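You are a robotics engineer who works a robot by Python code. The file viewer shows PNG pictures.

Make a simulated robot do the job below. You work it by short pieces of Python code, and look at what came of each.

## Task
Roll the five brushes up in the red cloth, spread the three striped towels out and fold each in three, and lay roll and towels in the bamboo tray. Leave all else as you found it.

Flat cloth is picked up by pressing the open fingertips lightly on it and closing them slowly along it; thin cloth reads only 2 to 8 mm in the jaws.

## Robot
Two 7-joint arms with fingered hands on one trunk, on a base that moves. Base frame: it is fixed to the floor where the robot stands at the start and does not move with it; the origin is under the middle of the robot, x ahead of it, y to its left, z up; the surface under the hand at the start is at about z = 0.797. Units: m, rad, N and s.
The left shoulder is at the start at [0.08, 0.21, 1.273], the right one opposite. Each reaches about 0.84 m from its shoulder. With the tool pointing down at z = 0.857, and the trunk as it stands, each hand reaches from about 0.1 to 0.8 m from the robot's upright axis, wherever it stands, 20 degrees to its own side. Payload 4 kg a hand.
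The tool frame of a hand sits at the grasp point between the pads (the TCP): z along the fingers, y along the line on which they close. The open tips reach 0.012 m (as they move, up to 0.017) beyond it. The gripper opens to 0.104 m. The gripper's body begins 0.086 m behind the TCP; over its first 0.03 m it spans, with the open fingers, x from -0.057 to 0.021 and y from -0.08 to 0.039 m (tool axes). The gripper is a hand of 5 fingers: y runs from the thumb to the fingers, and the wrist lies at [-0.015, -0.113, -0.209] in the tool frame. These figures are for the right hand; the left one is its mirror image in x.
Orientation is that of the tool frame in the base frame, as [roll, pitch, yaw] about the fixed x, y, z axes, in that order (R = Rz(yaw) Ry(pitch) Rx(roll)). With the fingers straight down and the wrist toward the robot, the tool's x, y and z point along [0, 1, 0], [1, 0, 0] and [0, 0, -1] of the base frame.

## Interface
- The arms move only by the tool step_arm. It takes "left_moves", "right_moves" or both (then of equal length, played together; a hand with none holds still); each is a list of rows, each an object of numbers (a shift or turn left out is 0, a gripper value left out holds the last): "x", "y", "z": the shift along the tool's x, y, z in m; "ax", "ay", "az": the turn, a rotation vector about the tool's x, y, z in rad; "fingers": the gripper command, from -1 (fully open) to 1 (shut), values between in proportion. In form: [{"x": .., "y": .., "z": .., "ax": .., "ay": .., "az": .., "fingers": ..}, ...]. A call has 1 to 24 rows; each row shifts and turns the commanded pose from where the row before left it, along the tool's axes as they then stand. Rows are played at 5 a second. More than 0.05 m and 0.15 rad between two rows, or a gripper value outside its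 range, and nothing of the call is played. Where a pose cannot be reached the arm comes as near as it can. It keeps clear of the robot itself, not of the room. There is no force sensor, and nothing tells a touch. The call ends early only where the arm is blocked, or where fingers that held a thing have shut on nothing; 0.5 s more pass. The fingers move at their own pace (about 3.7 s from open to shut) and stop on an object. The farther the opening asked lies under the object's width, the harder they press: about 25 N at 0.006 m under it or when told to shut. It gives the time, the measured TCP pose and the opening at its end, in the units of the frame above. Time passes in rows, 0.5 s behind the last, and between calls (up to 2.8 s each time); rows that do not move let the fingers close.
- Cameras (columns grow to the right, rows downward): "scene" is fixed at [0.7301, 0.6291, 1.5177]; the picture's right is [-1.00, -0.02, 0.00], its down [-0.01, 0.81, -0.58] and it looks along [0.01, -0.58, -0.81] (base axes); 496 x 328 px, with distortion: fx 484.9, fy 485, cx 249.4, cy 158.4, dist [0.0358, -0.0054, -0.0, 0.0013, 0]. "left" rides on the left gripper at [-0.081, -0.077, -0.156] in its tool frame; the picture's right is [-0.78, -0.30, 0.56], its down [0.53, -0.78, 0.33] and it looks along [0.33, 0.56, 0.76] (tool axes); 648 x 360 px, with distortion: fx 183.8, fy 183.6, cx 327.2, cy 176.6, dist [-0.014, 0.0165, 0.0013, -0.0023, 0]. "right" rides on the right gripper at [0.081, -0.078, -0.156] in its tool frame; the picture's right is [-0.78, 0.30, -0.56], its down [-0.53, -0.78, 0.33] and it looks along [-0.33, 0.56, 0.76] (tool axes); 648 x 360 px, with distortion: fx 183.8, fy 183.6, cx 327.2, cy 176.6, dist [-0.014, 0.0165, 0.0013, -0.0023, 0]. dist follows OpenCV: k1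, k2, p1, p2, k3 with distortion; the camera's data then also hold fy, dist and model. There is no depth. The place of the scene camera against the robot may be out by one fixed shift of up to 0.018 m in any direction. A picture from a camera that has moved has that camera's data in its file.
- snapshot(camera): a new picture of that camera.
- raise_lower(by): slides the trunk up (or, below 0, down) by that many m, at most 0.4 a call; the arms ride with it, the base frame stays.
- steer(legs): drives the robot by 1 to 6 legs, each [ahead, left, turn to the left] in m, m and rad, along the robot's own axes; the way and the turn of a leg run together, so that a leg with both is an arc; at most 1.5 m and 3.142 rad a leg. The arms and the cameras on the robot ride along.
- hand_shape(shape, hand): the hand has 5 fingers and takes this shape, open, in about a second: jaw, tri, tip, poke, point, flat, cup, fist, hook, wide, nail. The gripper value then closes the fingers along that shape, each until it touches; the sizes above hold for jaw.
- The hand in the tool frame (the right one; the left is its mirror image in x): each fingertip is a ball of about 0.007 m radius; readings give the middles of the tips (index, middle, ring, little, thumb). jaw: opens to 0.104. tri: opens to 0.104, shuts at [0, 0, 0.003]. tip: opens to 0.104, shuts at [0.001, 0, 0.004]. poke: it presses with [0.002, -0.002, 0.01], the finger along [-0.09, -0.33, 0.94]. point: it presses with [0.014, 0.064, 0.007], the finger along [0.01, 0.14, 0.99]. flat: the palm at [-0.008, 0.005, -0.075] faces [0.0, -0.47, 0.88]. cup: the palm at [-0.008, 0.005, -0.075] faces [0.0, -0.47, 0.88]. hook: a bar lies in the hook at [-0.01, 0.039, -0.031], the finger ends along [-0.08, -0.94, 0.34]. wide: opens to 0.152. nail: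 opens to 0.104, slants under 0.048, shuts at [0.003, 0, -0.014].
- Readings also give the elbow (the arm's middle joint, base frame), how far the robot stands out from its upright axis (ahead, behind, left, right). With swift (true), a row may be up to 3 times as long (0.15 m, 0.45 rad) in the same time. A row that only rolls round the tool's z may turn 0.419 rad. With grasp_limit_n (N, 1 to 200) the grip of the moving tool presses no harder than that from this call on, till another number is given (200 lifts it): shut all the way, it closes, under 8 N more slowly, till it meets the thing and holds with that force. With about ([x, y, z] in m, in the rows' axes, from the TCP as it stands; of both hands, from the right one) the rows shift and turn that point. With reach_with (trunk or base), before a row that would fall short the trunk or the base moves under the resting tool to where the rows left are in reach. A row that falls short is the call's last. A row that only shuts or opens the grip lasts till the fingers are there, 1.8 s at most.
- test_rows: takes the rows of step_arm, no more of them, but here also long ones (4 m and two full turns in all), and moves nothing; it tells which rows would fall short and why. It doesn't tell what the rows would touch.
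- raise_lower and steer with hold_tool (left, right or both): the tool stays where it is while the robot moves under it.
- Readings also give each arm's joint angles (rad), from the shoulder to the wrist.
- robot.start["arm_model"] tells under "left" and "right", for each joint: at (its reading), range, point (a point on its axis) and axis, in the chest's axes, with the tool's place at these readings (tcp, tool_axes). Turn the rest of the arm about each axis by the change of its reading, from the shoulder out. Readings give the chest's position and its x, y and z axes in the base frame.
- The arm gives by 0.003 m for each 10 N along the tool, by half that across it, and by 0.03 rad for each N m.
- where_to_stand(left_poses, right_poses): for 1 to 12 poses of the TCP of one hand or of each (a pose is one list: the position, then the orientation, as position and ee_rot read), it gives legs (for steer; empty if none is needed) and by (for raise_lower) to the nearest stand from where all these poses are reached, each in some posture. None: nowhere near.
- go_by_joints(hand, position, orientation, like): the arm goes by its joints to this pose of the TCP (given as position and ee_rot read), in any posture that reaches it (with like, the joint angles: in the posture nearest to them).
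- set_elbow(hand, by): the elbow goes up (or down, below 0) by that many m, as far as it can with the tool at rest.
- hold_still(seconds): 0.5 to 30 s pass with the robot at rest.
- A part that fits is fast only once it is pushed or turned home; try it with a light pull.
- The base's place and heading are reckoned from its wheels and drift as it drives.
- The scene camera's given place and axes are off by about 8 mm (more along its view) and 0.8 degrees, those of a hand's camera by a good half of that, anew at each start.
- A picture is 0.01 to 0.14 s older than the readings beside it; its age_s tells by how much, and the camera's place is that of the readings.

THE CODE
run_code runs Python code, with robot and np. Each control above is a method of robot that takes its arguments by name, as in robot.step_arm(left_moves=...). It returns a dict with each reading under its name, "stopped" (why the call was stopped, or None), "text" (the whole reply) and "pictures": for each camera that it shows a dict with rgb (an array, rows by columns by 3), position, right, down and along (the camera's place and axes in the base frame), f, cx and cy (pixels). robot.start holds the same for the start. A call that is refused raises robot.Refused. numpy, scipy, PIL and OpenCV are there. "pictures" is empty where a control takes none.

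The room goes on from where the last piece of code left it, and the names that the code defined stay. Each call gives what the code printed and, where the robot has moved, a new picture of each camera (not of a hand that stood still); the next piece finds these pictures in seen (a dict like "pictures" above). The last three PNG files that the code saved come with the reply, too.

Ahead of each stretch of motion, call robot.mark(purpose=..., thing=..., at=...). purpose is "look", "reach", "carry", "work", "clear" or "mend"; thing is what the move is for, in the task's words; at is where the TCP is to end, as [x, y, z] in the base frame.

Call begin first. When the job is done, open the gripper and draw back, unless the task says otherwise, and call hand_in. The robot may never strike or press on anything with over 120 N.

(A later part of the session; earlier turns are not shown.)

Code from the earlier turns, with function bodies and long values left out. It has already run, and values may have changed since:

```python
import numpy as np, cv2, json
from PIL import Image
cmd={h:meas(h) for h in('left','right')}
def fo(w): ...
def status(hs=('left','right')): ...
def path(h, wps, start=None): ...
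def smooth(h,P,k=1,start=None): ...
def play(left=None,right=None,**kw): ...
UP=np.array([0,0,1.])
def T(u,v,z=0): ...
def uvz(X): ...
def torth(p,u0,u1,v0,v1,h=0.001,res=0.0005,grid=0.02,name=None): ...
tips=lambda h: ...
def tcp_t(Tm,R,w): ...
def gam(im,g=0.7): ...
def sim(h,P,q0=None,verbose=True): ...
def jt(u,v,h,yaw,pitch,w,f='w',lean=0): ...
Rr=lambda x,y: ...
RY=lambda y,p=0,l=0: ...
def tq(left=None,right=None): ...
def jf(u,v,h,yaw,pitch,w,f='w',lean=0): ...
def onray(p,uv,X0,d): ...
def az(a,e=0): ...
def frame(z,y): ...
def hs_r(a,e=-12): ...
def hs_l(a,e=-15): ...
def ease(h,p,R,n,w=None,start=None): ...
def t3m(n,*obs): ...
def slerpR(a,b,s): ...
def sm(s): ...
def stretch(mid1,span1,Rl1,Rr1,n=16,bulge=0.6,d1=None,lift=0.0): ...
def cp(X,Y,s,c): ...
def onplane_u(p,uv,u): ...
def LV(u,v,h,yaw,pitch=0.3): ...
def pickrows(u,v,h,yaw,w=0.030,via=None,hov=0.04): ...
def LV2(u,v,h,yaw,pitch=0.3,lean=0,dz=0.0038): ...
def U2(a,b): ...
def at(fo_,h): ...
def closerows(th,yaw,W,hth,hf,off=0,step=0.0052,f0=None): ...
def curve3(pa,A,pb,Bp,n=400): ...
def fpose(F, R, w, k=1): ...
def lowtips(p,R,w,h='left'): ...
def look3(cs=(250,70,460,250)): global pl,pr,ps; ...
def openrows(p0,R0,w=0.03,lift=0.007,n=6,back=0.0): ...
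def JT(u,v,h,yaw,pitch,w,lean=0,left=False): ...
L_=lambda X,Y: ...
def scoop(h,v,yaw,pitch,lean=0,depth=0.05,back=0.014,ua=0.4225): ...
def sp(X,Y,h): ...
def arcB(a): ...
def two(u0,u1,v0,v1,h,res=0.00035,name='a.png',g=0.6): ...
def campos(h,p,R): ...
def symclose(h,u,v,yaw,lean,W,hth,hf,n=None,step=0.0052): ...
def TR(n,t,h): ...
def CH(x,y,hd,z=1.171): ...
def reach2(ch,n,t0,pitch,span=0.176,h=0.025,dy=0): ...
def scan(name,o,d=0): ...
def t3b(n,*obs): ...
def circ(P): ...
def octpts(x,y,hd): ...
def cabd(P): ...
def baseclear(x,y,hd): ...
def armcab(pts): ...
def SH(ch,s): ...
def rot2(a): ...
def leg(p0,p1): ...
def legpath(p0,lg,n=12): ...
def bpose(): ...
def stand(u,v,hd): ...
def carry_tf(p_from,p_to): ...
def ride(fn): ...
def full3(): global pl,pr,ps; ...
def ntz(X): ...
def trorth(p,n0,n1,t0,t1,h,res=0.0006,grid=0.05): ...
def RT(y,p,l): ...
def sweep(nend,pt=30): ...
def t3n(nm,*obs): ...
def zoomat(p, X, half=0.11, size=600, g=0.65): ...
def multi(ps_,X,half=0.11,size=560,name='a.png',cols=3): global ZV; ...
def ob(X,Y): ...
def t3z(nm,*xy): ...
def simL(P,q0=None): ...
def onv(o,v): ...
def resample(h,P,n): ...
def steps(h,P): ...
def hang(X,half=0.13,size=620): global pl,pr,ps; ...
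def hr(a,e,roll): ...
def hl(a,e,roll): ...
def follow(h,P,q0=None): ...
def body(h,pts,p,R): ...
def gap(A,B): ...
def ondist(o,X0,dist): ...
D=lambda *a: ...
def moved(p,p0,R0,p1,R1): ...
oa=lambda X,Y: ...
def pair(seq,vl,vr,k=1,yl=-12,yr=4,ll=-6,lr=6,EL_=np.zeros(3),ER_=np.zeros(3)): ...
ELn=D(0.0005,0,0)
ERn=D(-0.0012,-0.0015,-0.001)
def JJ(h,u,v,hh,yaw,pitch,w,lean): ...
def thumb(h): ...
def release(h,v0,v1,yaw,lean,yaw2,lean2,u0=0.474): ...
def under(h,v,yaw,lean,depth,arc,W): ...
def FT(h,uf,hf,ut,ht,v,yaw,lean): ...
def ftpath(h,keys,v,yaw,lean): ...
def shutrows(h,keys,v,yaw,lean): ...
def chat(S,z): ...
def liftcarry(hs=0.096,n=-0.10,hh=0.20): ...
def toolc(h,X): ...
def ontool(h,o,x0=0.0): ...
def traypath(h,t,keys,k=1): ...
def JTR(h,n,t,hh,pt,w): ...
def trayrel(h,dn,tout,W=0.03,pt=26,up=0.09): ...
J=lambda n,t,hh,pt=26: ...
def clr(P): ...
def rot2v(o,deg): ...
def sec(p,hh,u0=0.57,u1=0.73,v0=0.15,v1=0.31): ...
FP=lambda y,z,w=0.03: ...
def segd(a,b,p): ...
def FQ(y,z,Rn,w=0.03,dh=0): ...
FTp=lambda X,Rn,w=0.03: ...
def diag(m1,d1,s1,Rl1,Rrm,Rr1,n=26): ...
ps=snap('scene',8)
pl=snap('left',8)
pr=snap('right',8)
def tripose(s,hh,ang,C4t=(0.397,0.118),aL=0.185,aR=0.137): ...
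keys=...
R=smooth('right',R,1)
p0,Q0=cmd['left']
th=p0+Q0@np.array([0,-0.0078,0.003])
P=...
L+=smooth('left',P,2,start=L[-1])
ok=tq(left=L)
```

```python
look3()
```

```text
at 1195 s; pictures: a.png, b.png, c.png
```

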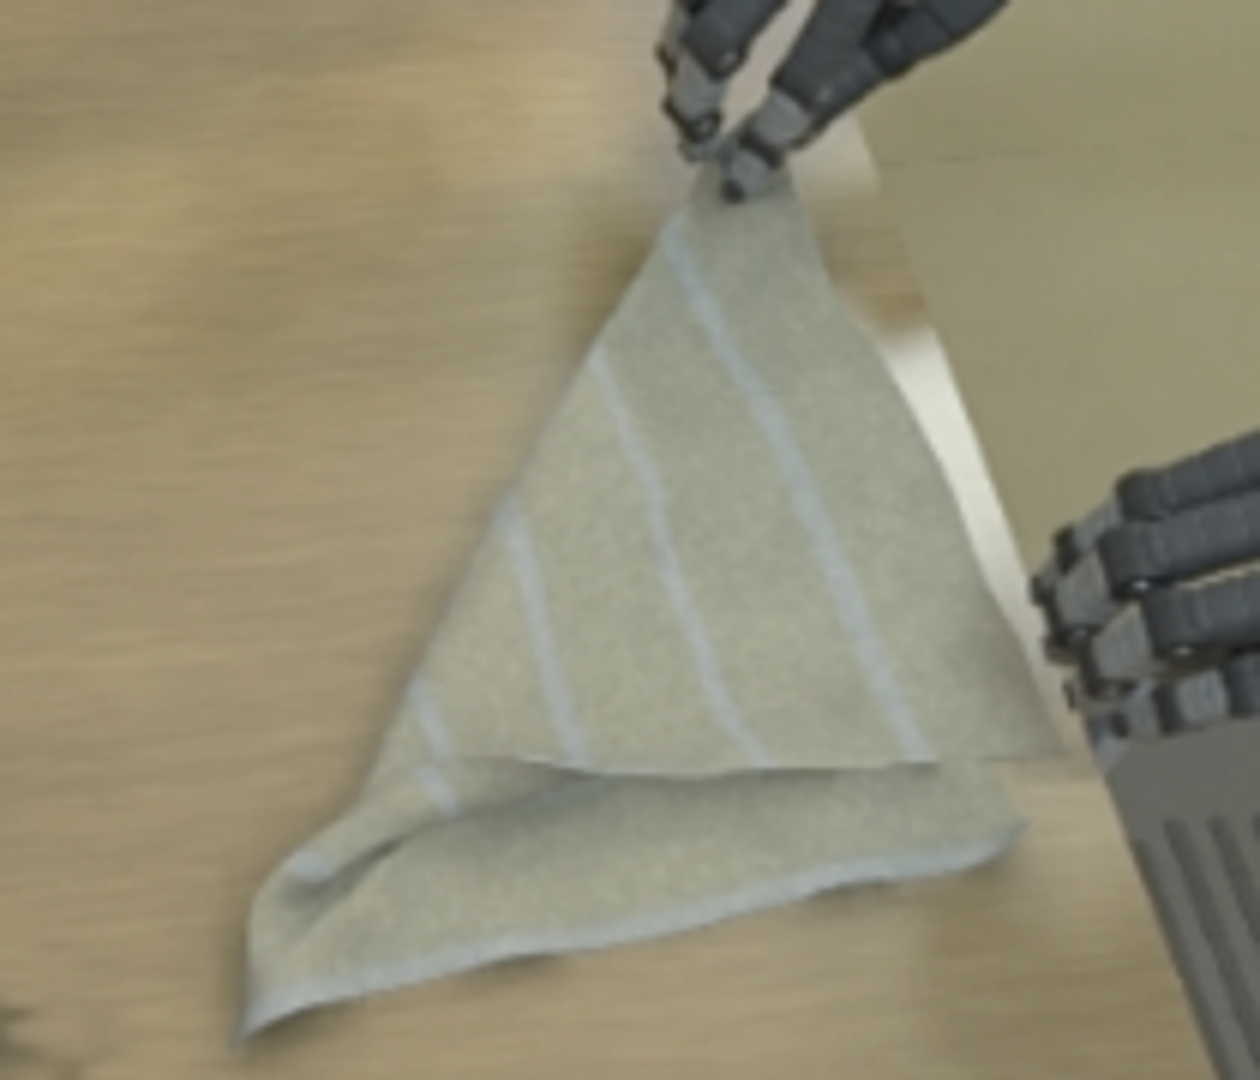

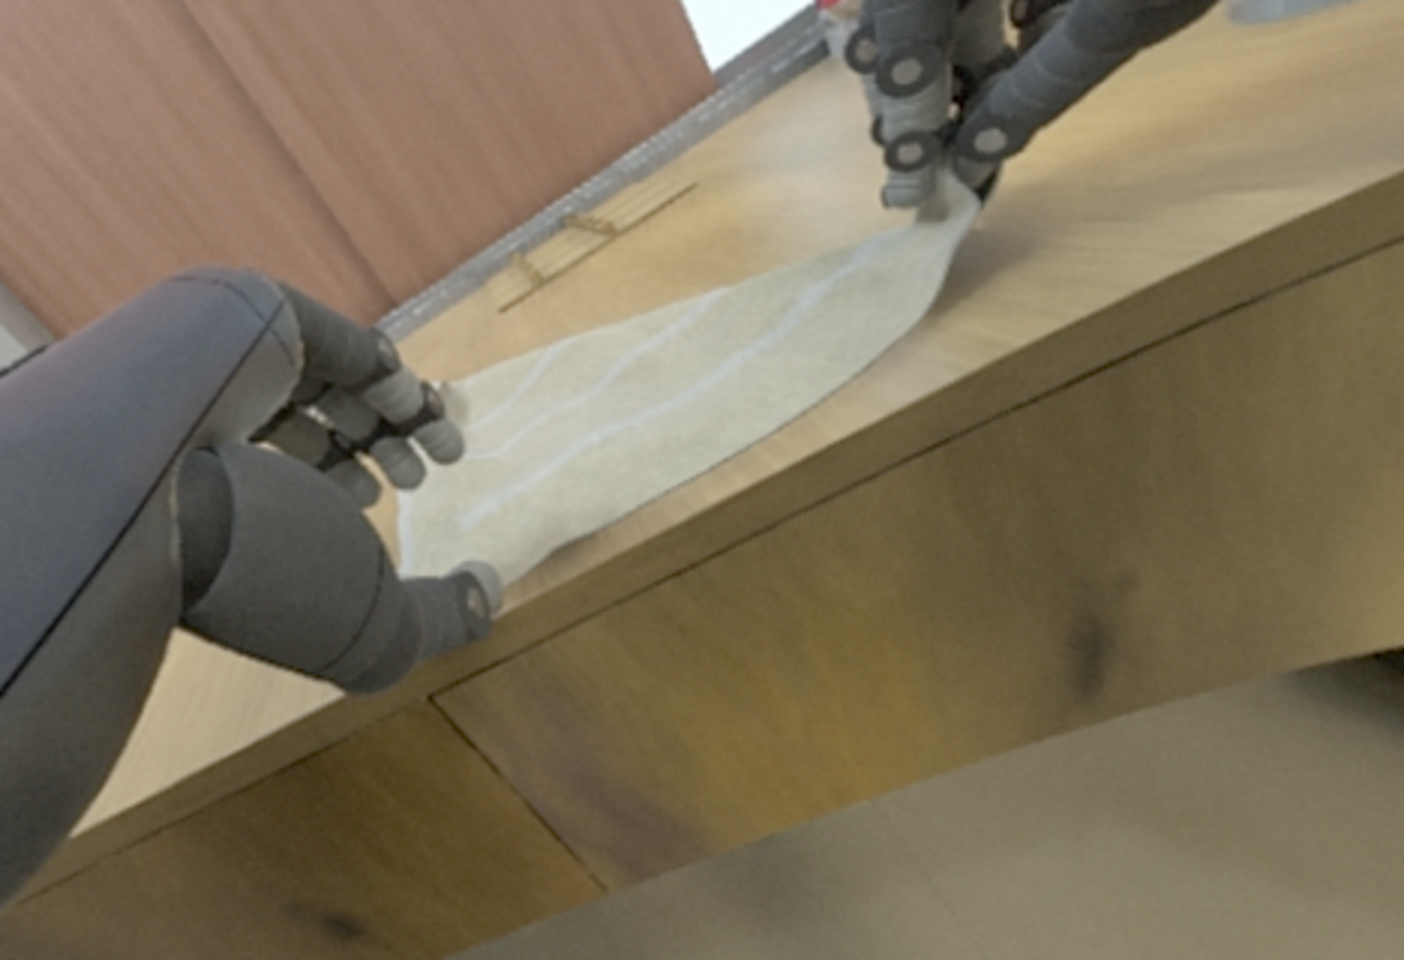

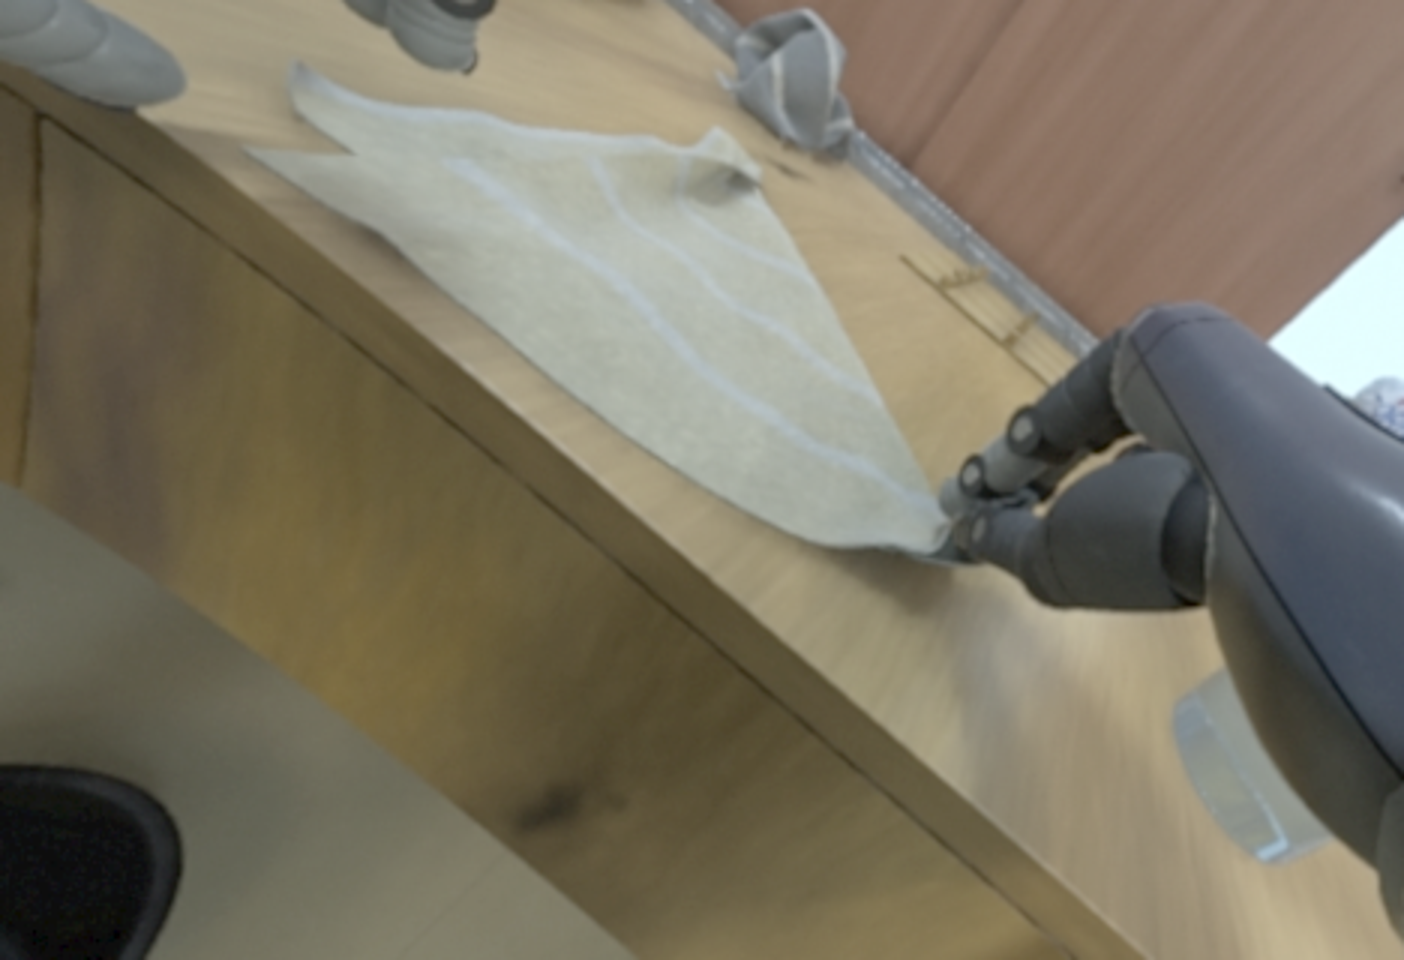

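```python
print(thumb('left'),[uvz(t+ELn).round(4) for t in tips('left')])
keys=[(0.4527,0.0524,0.415,0.025),(0.452,0.020,0.420,-0.004,3),(0.4515,0.0072,0.421,-0.011,2),(0.444,0.0070,0.416,-0.014,2),(0.436,0.0070,0.411,-0.018,2),(0.437,0.015,0.412,-0.015,1)]
L=ftpath('left',keys,0.111,-2,-6)
R=ease('right',T(0.468,-0.085,0.036)-ERn,RY(14,32,3),7)
print(tq(L,R),steps('left',L),steps('right',R));sim('right',R);simL(L)
for p,Q,f in L: print(uvz(p).round(3),round((1-f)*0.052,4))
```

```text
[0.4135 0.1122 0.0247] [array([0.4527, 0.1043, 0.0523]), array([0.4533, 0.1217, 0.0505]), array([0.453 , 0.1382, 0.0531]), array([0.4493, 0.1548, 0.0625]), array([0.4135, 0.1122, 0.0247])]
(True, 'every row is in reach') (0.01, 0.088) (0.004, 0.016)
err 0.0000 bottle 0.092 margin 0.63 elbow_h 0.08 q [ 0.08 -0.22 -0.31  1.94  0.08 -0.52 -0.11]
L err 0.0000 cab 0.212 margin 0.58 elbow [-0.09  0.23  0.12] [-0.17 -0.51 -0.09  1.73  0.39  0.36 -0.34]
[0.432 0.111 0.032] 0.0298
[0.433 0.111 0.021] 0.0276
[0.434 0.111 0.011] 0.0254
[0.434 0.111 0.006] 0.0231
[0.434 0.111 0.001] 0.0209
[0.431 0.111 0.   ] 0.0206
[ 0.428  0.111 -0.   ] 0.0204
[ 0.424  0.111 -0.002] 0.0205
[ 0.421  0.111 -0.003] 0.0208
[0.422 0.111 0.003] 0.0245
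at 1195 s; pictures: scene
```

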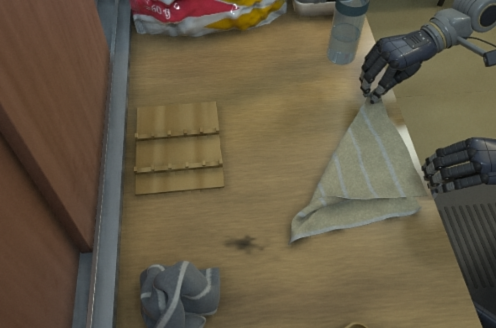

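```python
keys=[(0.4527,0.0524,0.415,0.025),(0.452,0.020,0.420,-0.004,3),(0.4515,0.0078,0.421,-0.011,2),(0.444,0.0076,0.414,-0.012,2),(0.436,0.0076,0.4065,-0.0125,2),(0.437,0.016,0.409,-0.012,1)]
L=ftpath('left',keys,0.111,-2,-6)
robot.mark(purpose='reach',thing='beige striped towel, second hem corner',at=list(map(float,L[-1][0])))
play(left=L,right=R,grasp_limit_n=18);status();print(thumb('left'),[uvz(t+ELn).round(4) for t in tips('left')])
look3()
```

```text
Traceback (most recent call last):
  File "code467", line 4, in <module>
    play(left=L,right=R,grasp_limit_n=18);status();print(thumb('left'),[uvz(t+ELn).round(4) for t in tips('left')])
    ~~~~^^^^^^^^^^^^^^^^^^^^^^^^^^^^^^^^^
  File "code4", line 65, in play
    r=upd(robot.step_arm(**args,**kw))
          ~~~~~~~~~~~~~~^^^^^^^^^^^^^
Refused: row 10 steps farther than a row can; nothing moved
at 1195 s; pictures: scene
```

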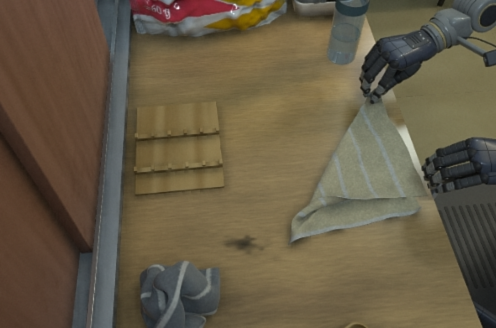

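```python
keys=[(0.4527,0.0524,0.415,0.025),(0.452,0.020,0.420,-0.004,3),(0.4515,0.0078,0.421,-0.011,2),(0.444,0.0076,0.414,-0.012,2),(0.436,0.0076,0.4065,-0.0125,2),(0.437,0.016,0.408,-0.007,1)]
L=ftpath('left',keys,0.111,-2,-6);print(steps('left',L))
robot.mark(purpose='reach',thing='beige striped towel, second hem corner',at=list(map(float,L[-1][0])))
play(left=L,right=R,grasp_limit_n=18);status();print(thumb('left'),[uvz(t+ELn).round(4) for t in tips('left')])
look3()
```

```text
(0.01, 0.071)
left p [0.4035 0.1577 0.8041] err mm [-1.4 -0.  -0.4] rot [ 0.7 -0.2 -0.1] open 0.021 elbow [-0.117, 0.167, 0.927] q [0.164, -0.546, -0.26, 1.918, 0.494, -0.063, -0.553]
right p [ 0.474  -0.028   0.8317] err mm [-1.6  1.8 -2.3] rot [-0.   0.5  0. ] open 0.0 elbow [0.01, -0.218, 0.886] q [0.077, -0.236, -0.302, 1.937, 0.099, -0.513, -0.124]
t 1198.0 stopped None chest [-0.004, -0.0089, 1.1734]
[ 0.4065  0.111  -0.0073] [array([0.4356, 0.1036, 0.0163]), array([0.4365, 0.1209, 0.0152]), array([0.436 , 0.1379, 0.0163]), array([0.4313, 0.1547, 0.0256]), array([ 0.4065,  0.111 , -0.0073])]
at 1198 s; pictures: scene, right, left, a.png, b.png, c.png
```

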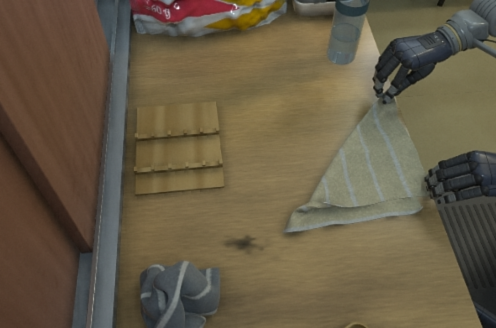

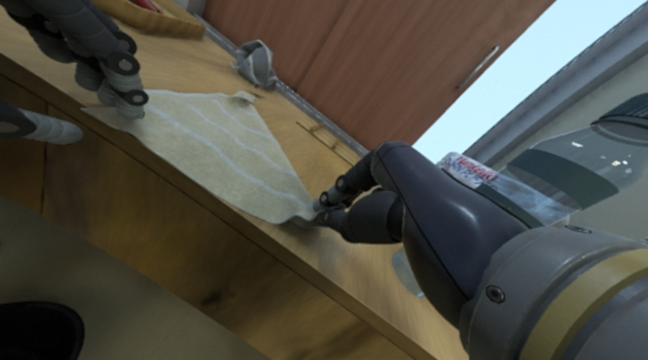

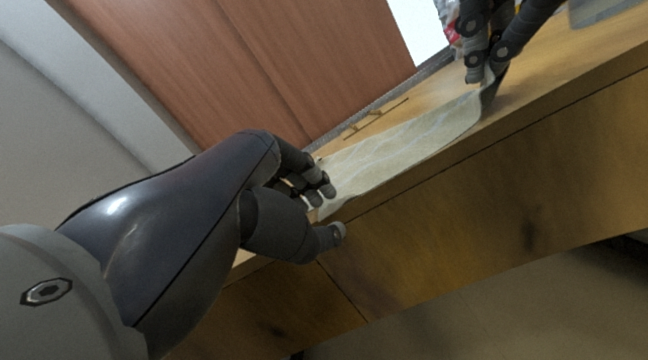

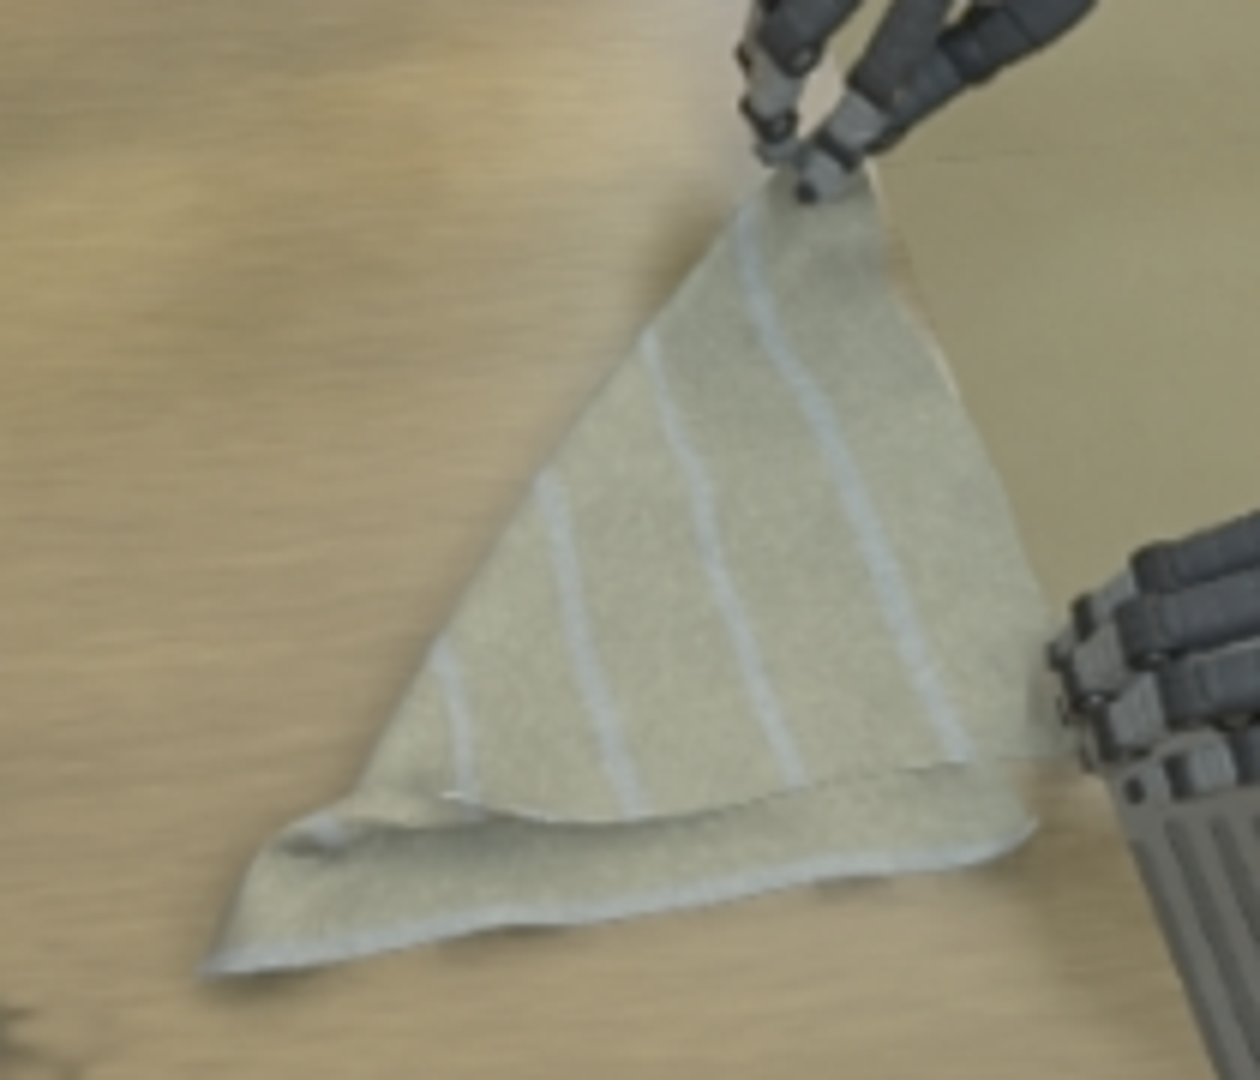

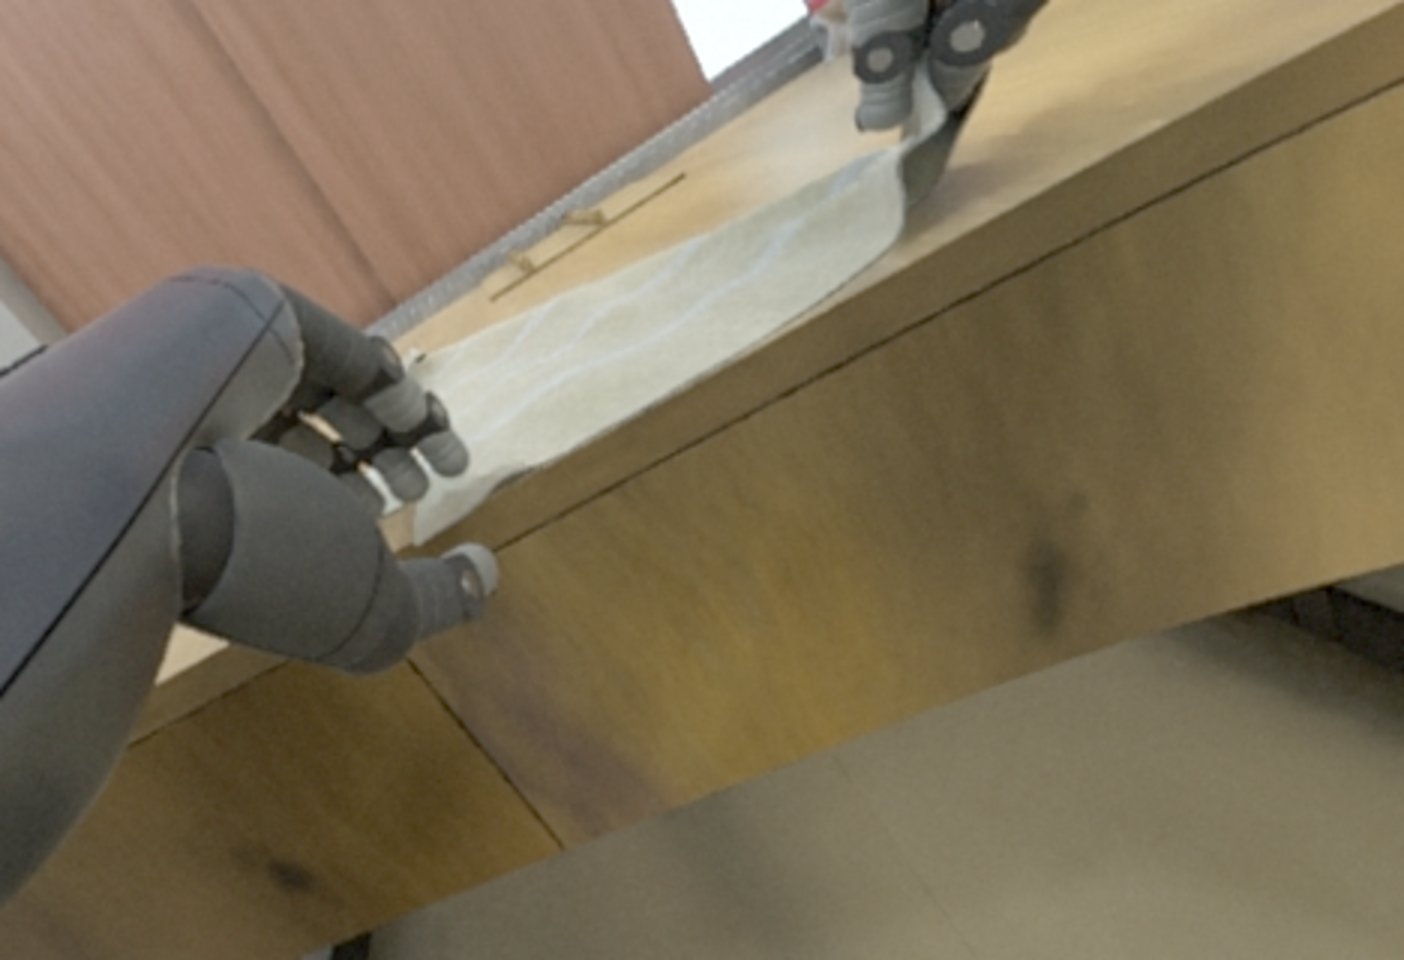

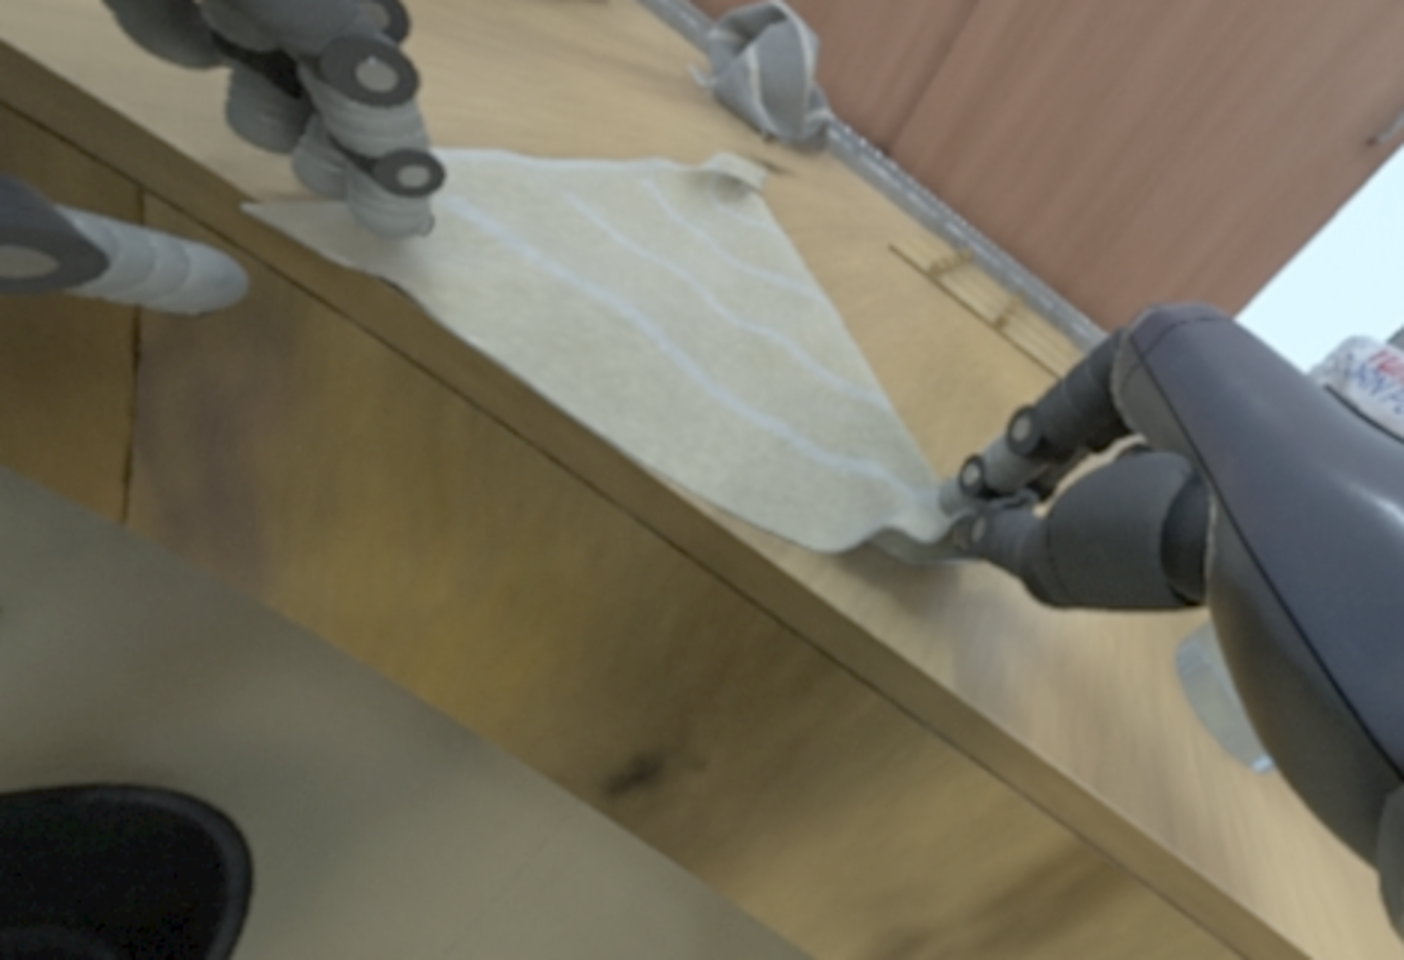

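```python
ims=[gam(torth(p,0.40,0.50,0.04,0.18,h=0.002,res=0.00025,grid=0.01),0.7) for p in(ps,pl,pr)]
Image.fromarray(np.hstack(ims)).save('a.png')
```

```text
at 1198 s; pictures: a.png
```

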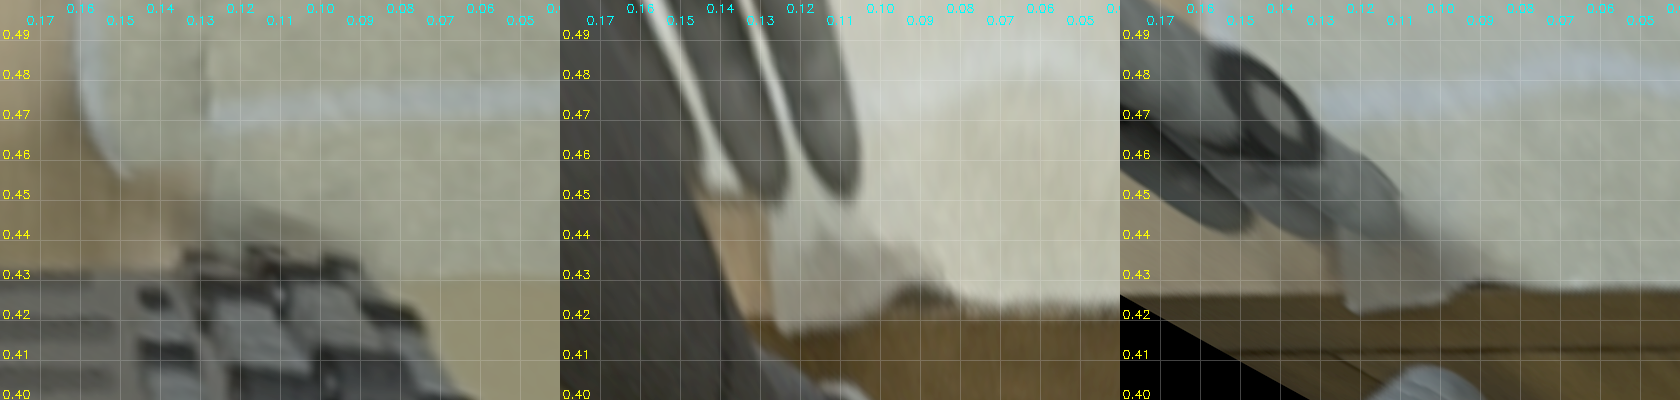

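```python
keys=[(0.437,0.016,0.408,-0.007),(0.447,0.014,0.419,-0.011,2),(0.4485,0.0078,0.421,-0.015,1),(0.441,0.0076,0.418,-0.016,2),(0.434,0.0076,0.415,-0.016,2),(0.431,0.0078,0.417,-0.008,2),(0.430,0.008,0.4198,-0.0024,2)]
L=shutrows('left',keys,0.109,-2,-6);L+= [(L[-1][0],L[-1][1],1.0)]
print(tq(L),steps('left',L));simL(L)
for p,Q,f in L: print(uvz(p).round(3),round((1-f)*0.052,4))
```

```text
(True, 'every row is in reach') (0.006, 0.056)
L err 0.0000 cab 0.206 margin 0.64 elbow [-0.09  0.23  0.13] [-0.14 -0.51 -0.11  1.77  0.45  0.28 -0.41]
[0.425 0.109 0.006] 0.0227
[0.43  0.109 0.004] 0.0229
[ 0.432  0.109 -0.001] 0.0211
[ 0.43   0.109 -0.001] 0.0197
[ 0.427  0.109 -0.001] 0.0184
[ 0.424  0.109 -0.002] 0.017
[ 0.422  0.109 -0.002] 0.0157
[0.421 0.109 0.   ] 0.0
[0.421 0.109 0.002] 0.0
[0.422 0.109 0.004] 0.0
[0.422 0.109 0.005] 0.0
[0.422 0.109 0.005] 0.0
at 1198 s; pictures: scene
```

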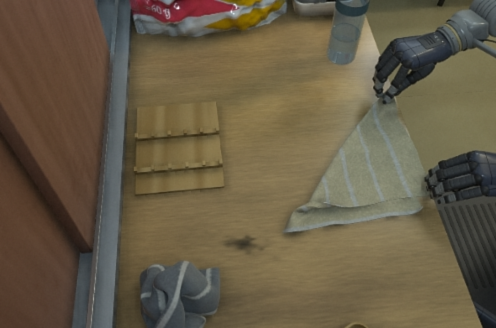

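```python
robot.mark(purpose='reach',thing='beige striped towel, second hem corner',at=list(map(float,L[-1][0])))
play(left=L,grasp_limit_n=18);status();print(thumb('left'),[uvz(t+ELn).round(4) for t in tips('left')])
look3()
```

```text
left p [0.4051 0.1568 0.8041] err mm [-1.9  0.5  1.6] rot [ 0.2 -0.   0.2] open 0.0 elbow [-0.117, 0.223, 0.924] q [-0.187, -0.525, -0.089, 1.791, 0.541, 0.29, -0.492]
right p [ 0.4738 -0.0277  0.8318] err mm [-1.8  2.1 -2.2] rot [-0.   0.5  0. ] open 0.0 elbow [0.01, -0.218, 0.886] q [0.077, -0.236, -0.302, 1.937, 0.099, -0.513, -0.124]
t 1200.9 stopped None chest [-0.0044, -0.0085, 1.173]
[ 0.4202  0.112  -0.001 ] [array([0.4213, 0.1032, 0.0047]), array([0.4283, 0.1202, 0.0061]), array([0.4252, 0.1378, 0.007 ]), array([0.4175, 0.1545, 0.0141]), array([ 0.4202,  0.112 , -0.001 ])]
at 1201 s; pictures: scene, left, a.png, b.png, c.png
```

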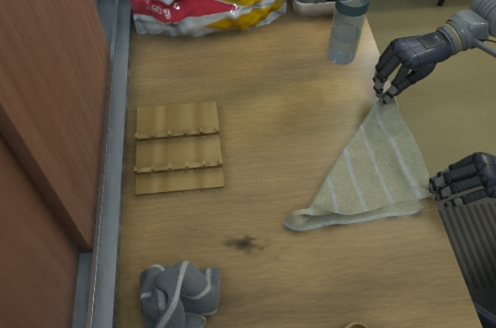

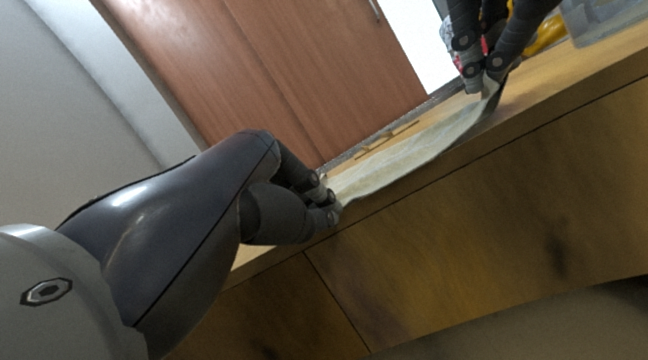

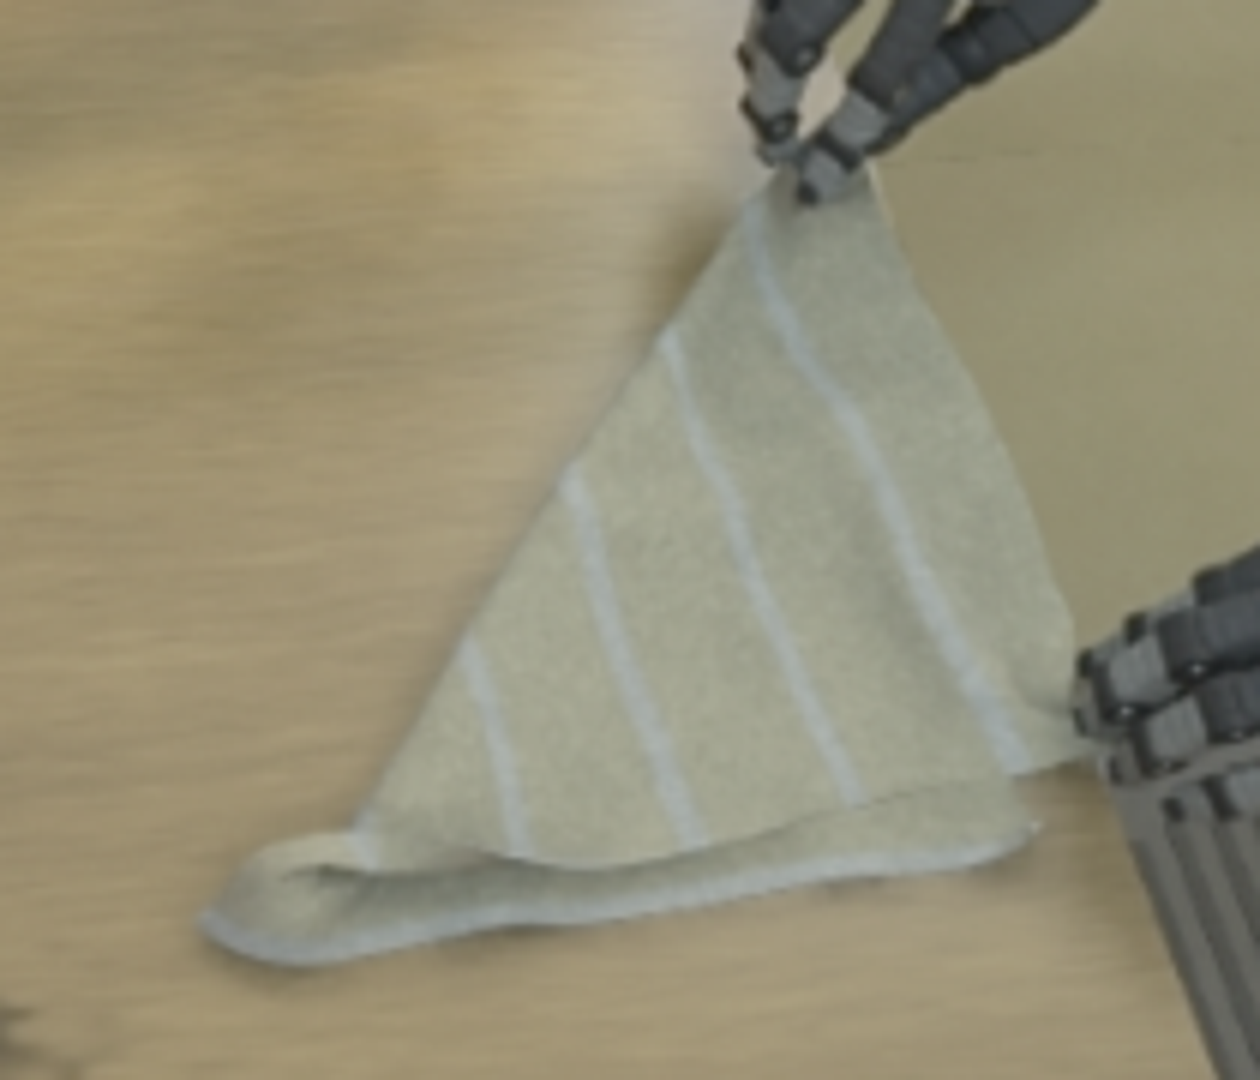

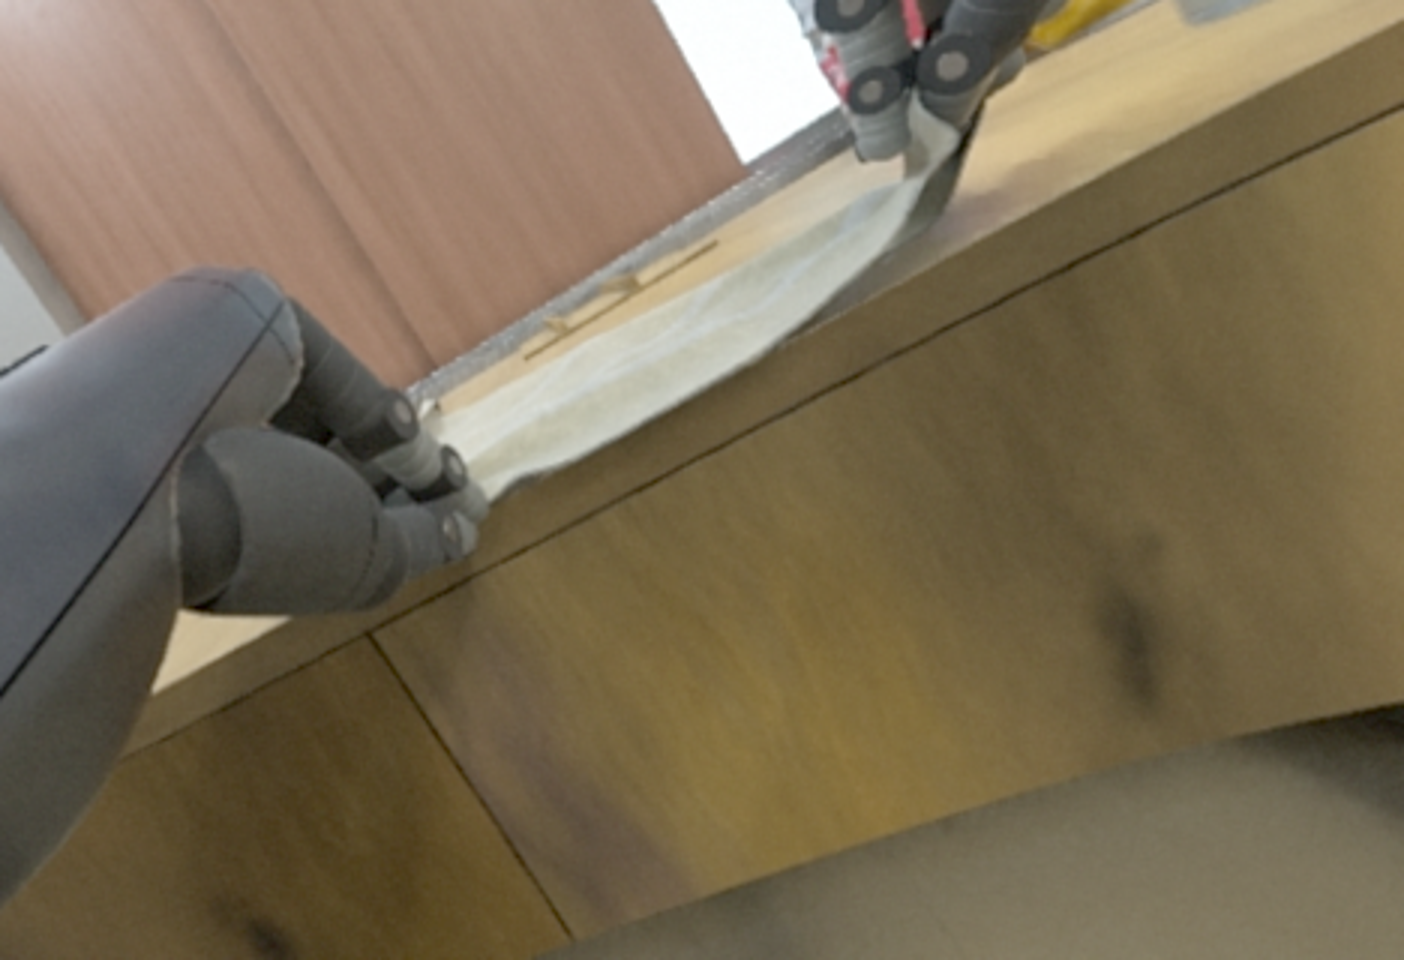

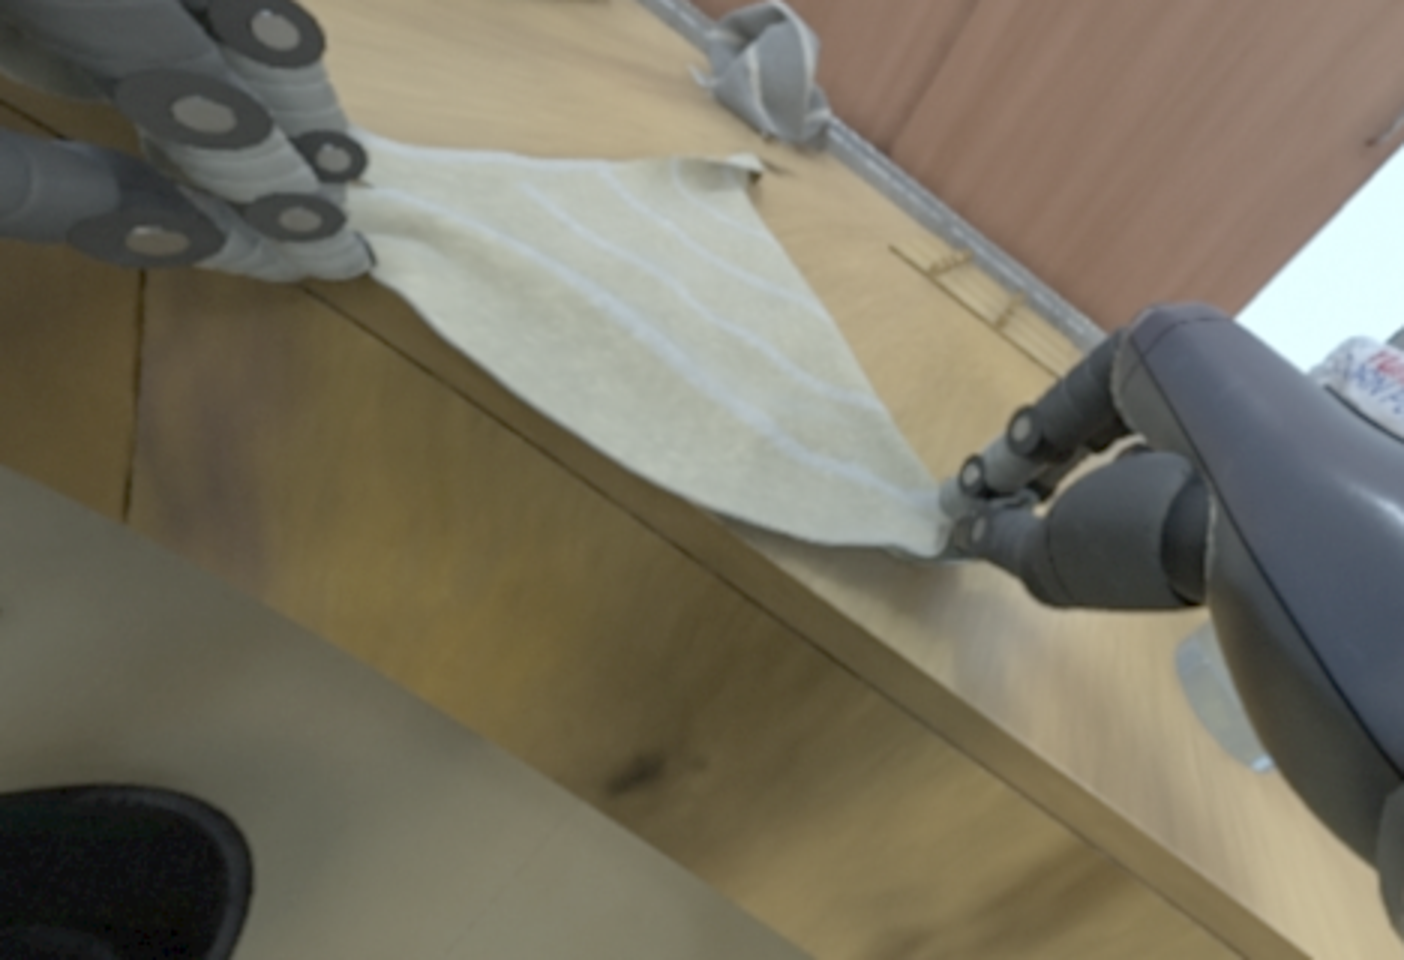

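```python
print(ELn,ERn,uvz(cmd['left'][0]),uvz(cmd['right'][0]),np.linalg.norm(cmd['left'][0]-cmd['right'][0]))
def pairS(seq,vl,vr,k=1,yl=-8,yr=6,ll=-6,lr=6,start=None):
    st=start or (None,None)
    L=path('left',[(T(u,vl,h)-ELn,RY(yl,pt,ll),None,n) for u,h,pt,n in seq],start=st[0]);R=path('right',[(T(u,vr,h)-ERn,RY(yr,pt,lr),None,n) for u,h,pt,n in seq],start=st[1])
    return smooth('left',L,k,start=st[0]),smooth('right',R,k,start=st[1])
for seq in ([(0.46,0.09,42,4),(0.55,0.22,40,5),(0.66,0.325,38,6)],[(0.46,0.09,42,4),(0.55,0.22,40,5),(0.70,0.325,45,6)]):
    L,R=pairS(seq,0.125,-0.078)
    print(tq(L,R),steps('left',L),steps('right',R));sim('right',R);simL(L)
    L2,R2=pairS([(0.66,0.26,42,3),(0.60,0.19,44,3),(0.52,0.10,46,4),(0.44,0.025,48,4),(0.40,0.1,42,3),(0.385,0.185,36,3),(0.45,0.17,34,3),(0.53,0.10,34,4),(0.47,0.06,42,3),(0.425,0.025,48,3)],0.125,-0.078,start=(L[-1],R[-1]))
    sim('right',R+R2);simL(L+L2);print(tq(L+L2,R+R2))
```

```text
[0.0005 0.0001 0.    ] [-0.001  -0.0016 -0.001 ] [0.4221 0.1092 0.0055] [ 0.4692 -0.0835  0.037 ] 0.20087630116485403
(True, 'every row is in reach') (0.032, 0.042) (0.032, 0.052)
err 0.0000 bottle 0.072 margin 0.49 elbow_h 0.08 q [ 0.12  0.94 -0.47  1.6   0.12 -1.16  0.4 ]
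L err 0.0000 cab 0.212 margin 0.45 elbow [0.29 0.21 0.17] [ 0.02  0.86 -0.06  1.64  0.23 -1.19 -0.01]
err 0.0000 bottle 0.056 margin 0.13 elbow_h 0.08 q [ 0.26 -0.53 -0.44  1.83 -0.32  0.14  0.17]
L err 0.0001 cab 0.147 margin 0.06 elbow [-0.07  0.3   0.13] [-0.6  -0.56  0.26  1.87  0.8   0.2  -0.57]
(True, 'every row is in reach')
(True, 'every row is in reach') (0.032, 0.042) (0.032, 0.052)
err 0.0000 bottle 0.050 margin 0.49 elbow_h 0.08 q [ 0.12  0.93 -0.49  1.48  0.07 -0.91  0.41]
L err 0.0000 cab 0.212 margin 0.45 elbow [0.28 0.21 0.16] [ 0.02  0.85 -0.06  1.51  0.26 -0.94 -0.07]
err 0.0000 bottle 0.050 margin 0.13 elbow_h 0.08 q [ 0.26 -0.53 -0.44  1.83 -0.32  0.14  0.17]
L err 0.0001 cab 0.147 margin 0.06 elbow [-0.07  0.3   0.13] [-0.6  -0.56  0.26  1.87  0.8   0.2  -0.57]
(True, 'every row is in reach')
at 1201 s; pictures: scene
```

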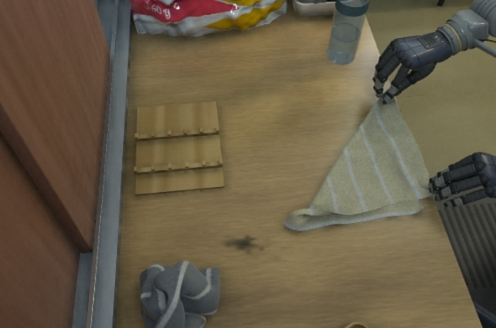

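```python
VLb,VRb=0.137,-0.064
L,R=pairS([(0.46,0.09,42,4),(0.53,0.22,40,5),(0.64,0.32,42,5),(0.73,0.33,45,5)],VLb,VRb)
ok=tq(L,R);print(ok,steps('left',L),steps('right',R));sim('right',R);simL(L)
print([round(np.linalg.norm(a[0]-b[0]),3) for a,b in zip(L,R)])
```

```text
(True, 'every row is in reach') (0.03, 0.042) (0.03, 0.052)
err 0.0000 bottle 0.040 margin 0.48 elbow_h 0.08 q [ 0.1   1.03 -0.54  1.32  0.07 -0.84  0.47]
L err 0.0000 cab 0.212 margin 0.41 elbow [0.3  0.19 0.18] [-0.03  0.93  0.06  1.37  0.28 -0.9  -0.19]
[np.float64(0.199), np.float64(0.198), np.float64(0.198), np.float64(0.199), np.float64(0.2), np.float64(0.2), np.float64(0.2), np.float64(0.2), np.float64(0.2), np.float64(0.2), np.float64(0.2), np.float64(0.2), np.float64(0.2), np.float64(0.2), np.float64(0.2), np.float64(0.2), np.float64(0.2), np.float64(0.2), np.float64(0.2)]
at 1201 s; pictures: scene
```

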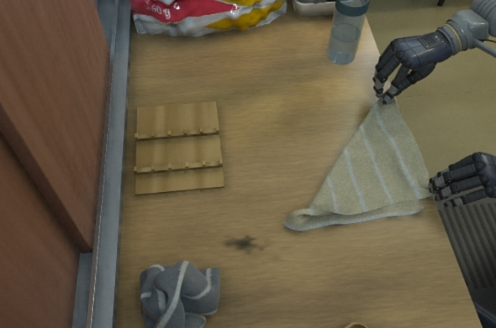

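```python
VLb,VRb=0.152,-0.049
L,R=pairS([(0.46,0.09,42,4),(0.53,0.22,40,5),(0.64,0.32,42,5),(0.73,0.33,45,5)],VLb,VRb)
ok=tq(L,R);print(ok,steps('left',L),steps('right',R));sim('right',R);simL(L)
assert ok[0]
robot.mark(purpose='work',thing='spread the beige striped towel',at=list(map(float,L[-1][0])))
play(left=L,right=R,grasp_limit_n=18);status()
hang(T(0.73,0.05,0.18),half=0.2)
```

```text
(True, 'every row is in reach') (0.03, 0.042) (0.03, 0.052)
err 0.0000 bottle 0.043 margin 0.50 elbow_h 0.08 q [ 0.1   1.05 -0.59  1.31  0.05 -0.84  0.55]
L err 0.0000 cab 0.209 margin 0.42 elbow [0.3  0.18 0.18] [-0.09  0.94  0.21  1.37  0.29 -0.93 -0.31]
left p [0.7084 0.2323 1.124 ] err mm [ 0.8 -1.3 -3. ] rot [ 0.5 -0.1  0.2] open 0.0 elbow [0.279, 0.213, 0.979] q [-0.077, 0.93, 0.185, 1.391, 0.291, -0.946, -0.29]
right p [0.7313 0.0347 1.1254] err mm [-0.6 -0.9 -2.6] rot [-0.   0.4  0.2] open 0.0 elbow [0.351, -0.227, 1.012] q [0.136, 1.054, -0.648, 1.339, 0.061, -0.848, 0.592]
t 1205.5 stopped None chest [-0.0014, -0.0083, 1.1736]
at 1207 s; pictures: scene, right, left, a.png
```

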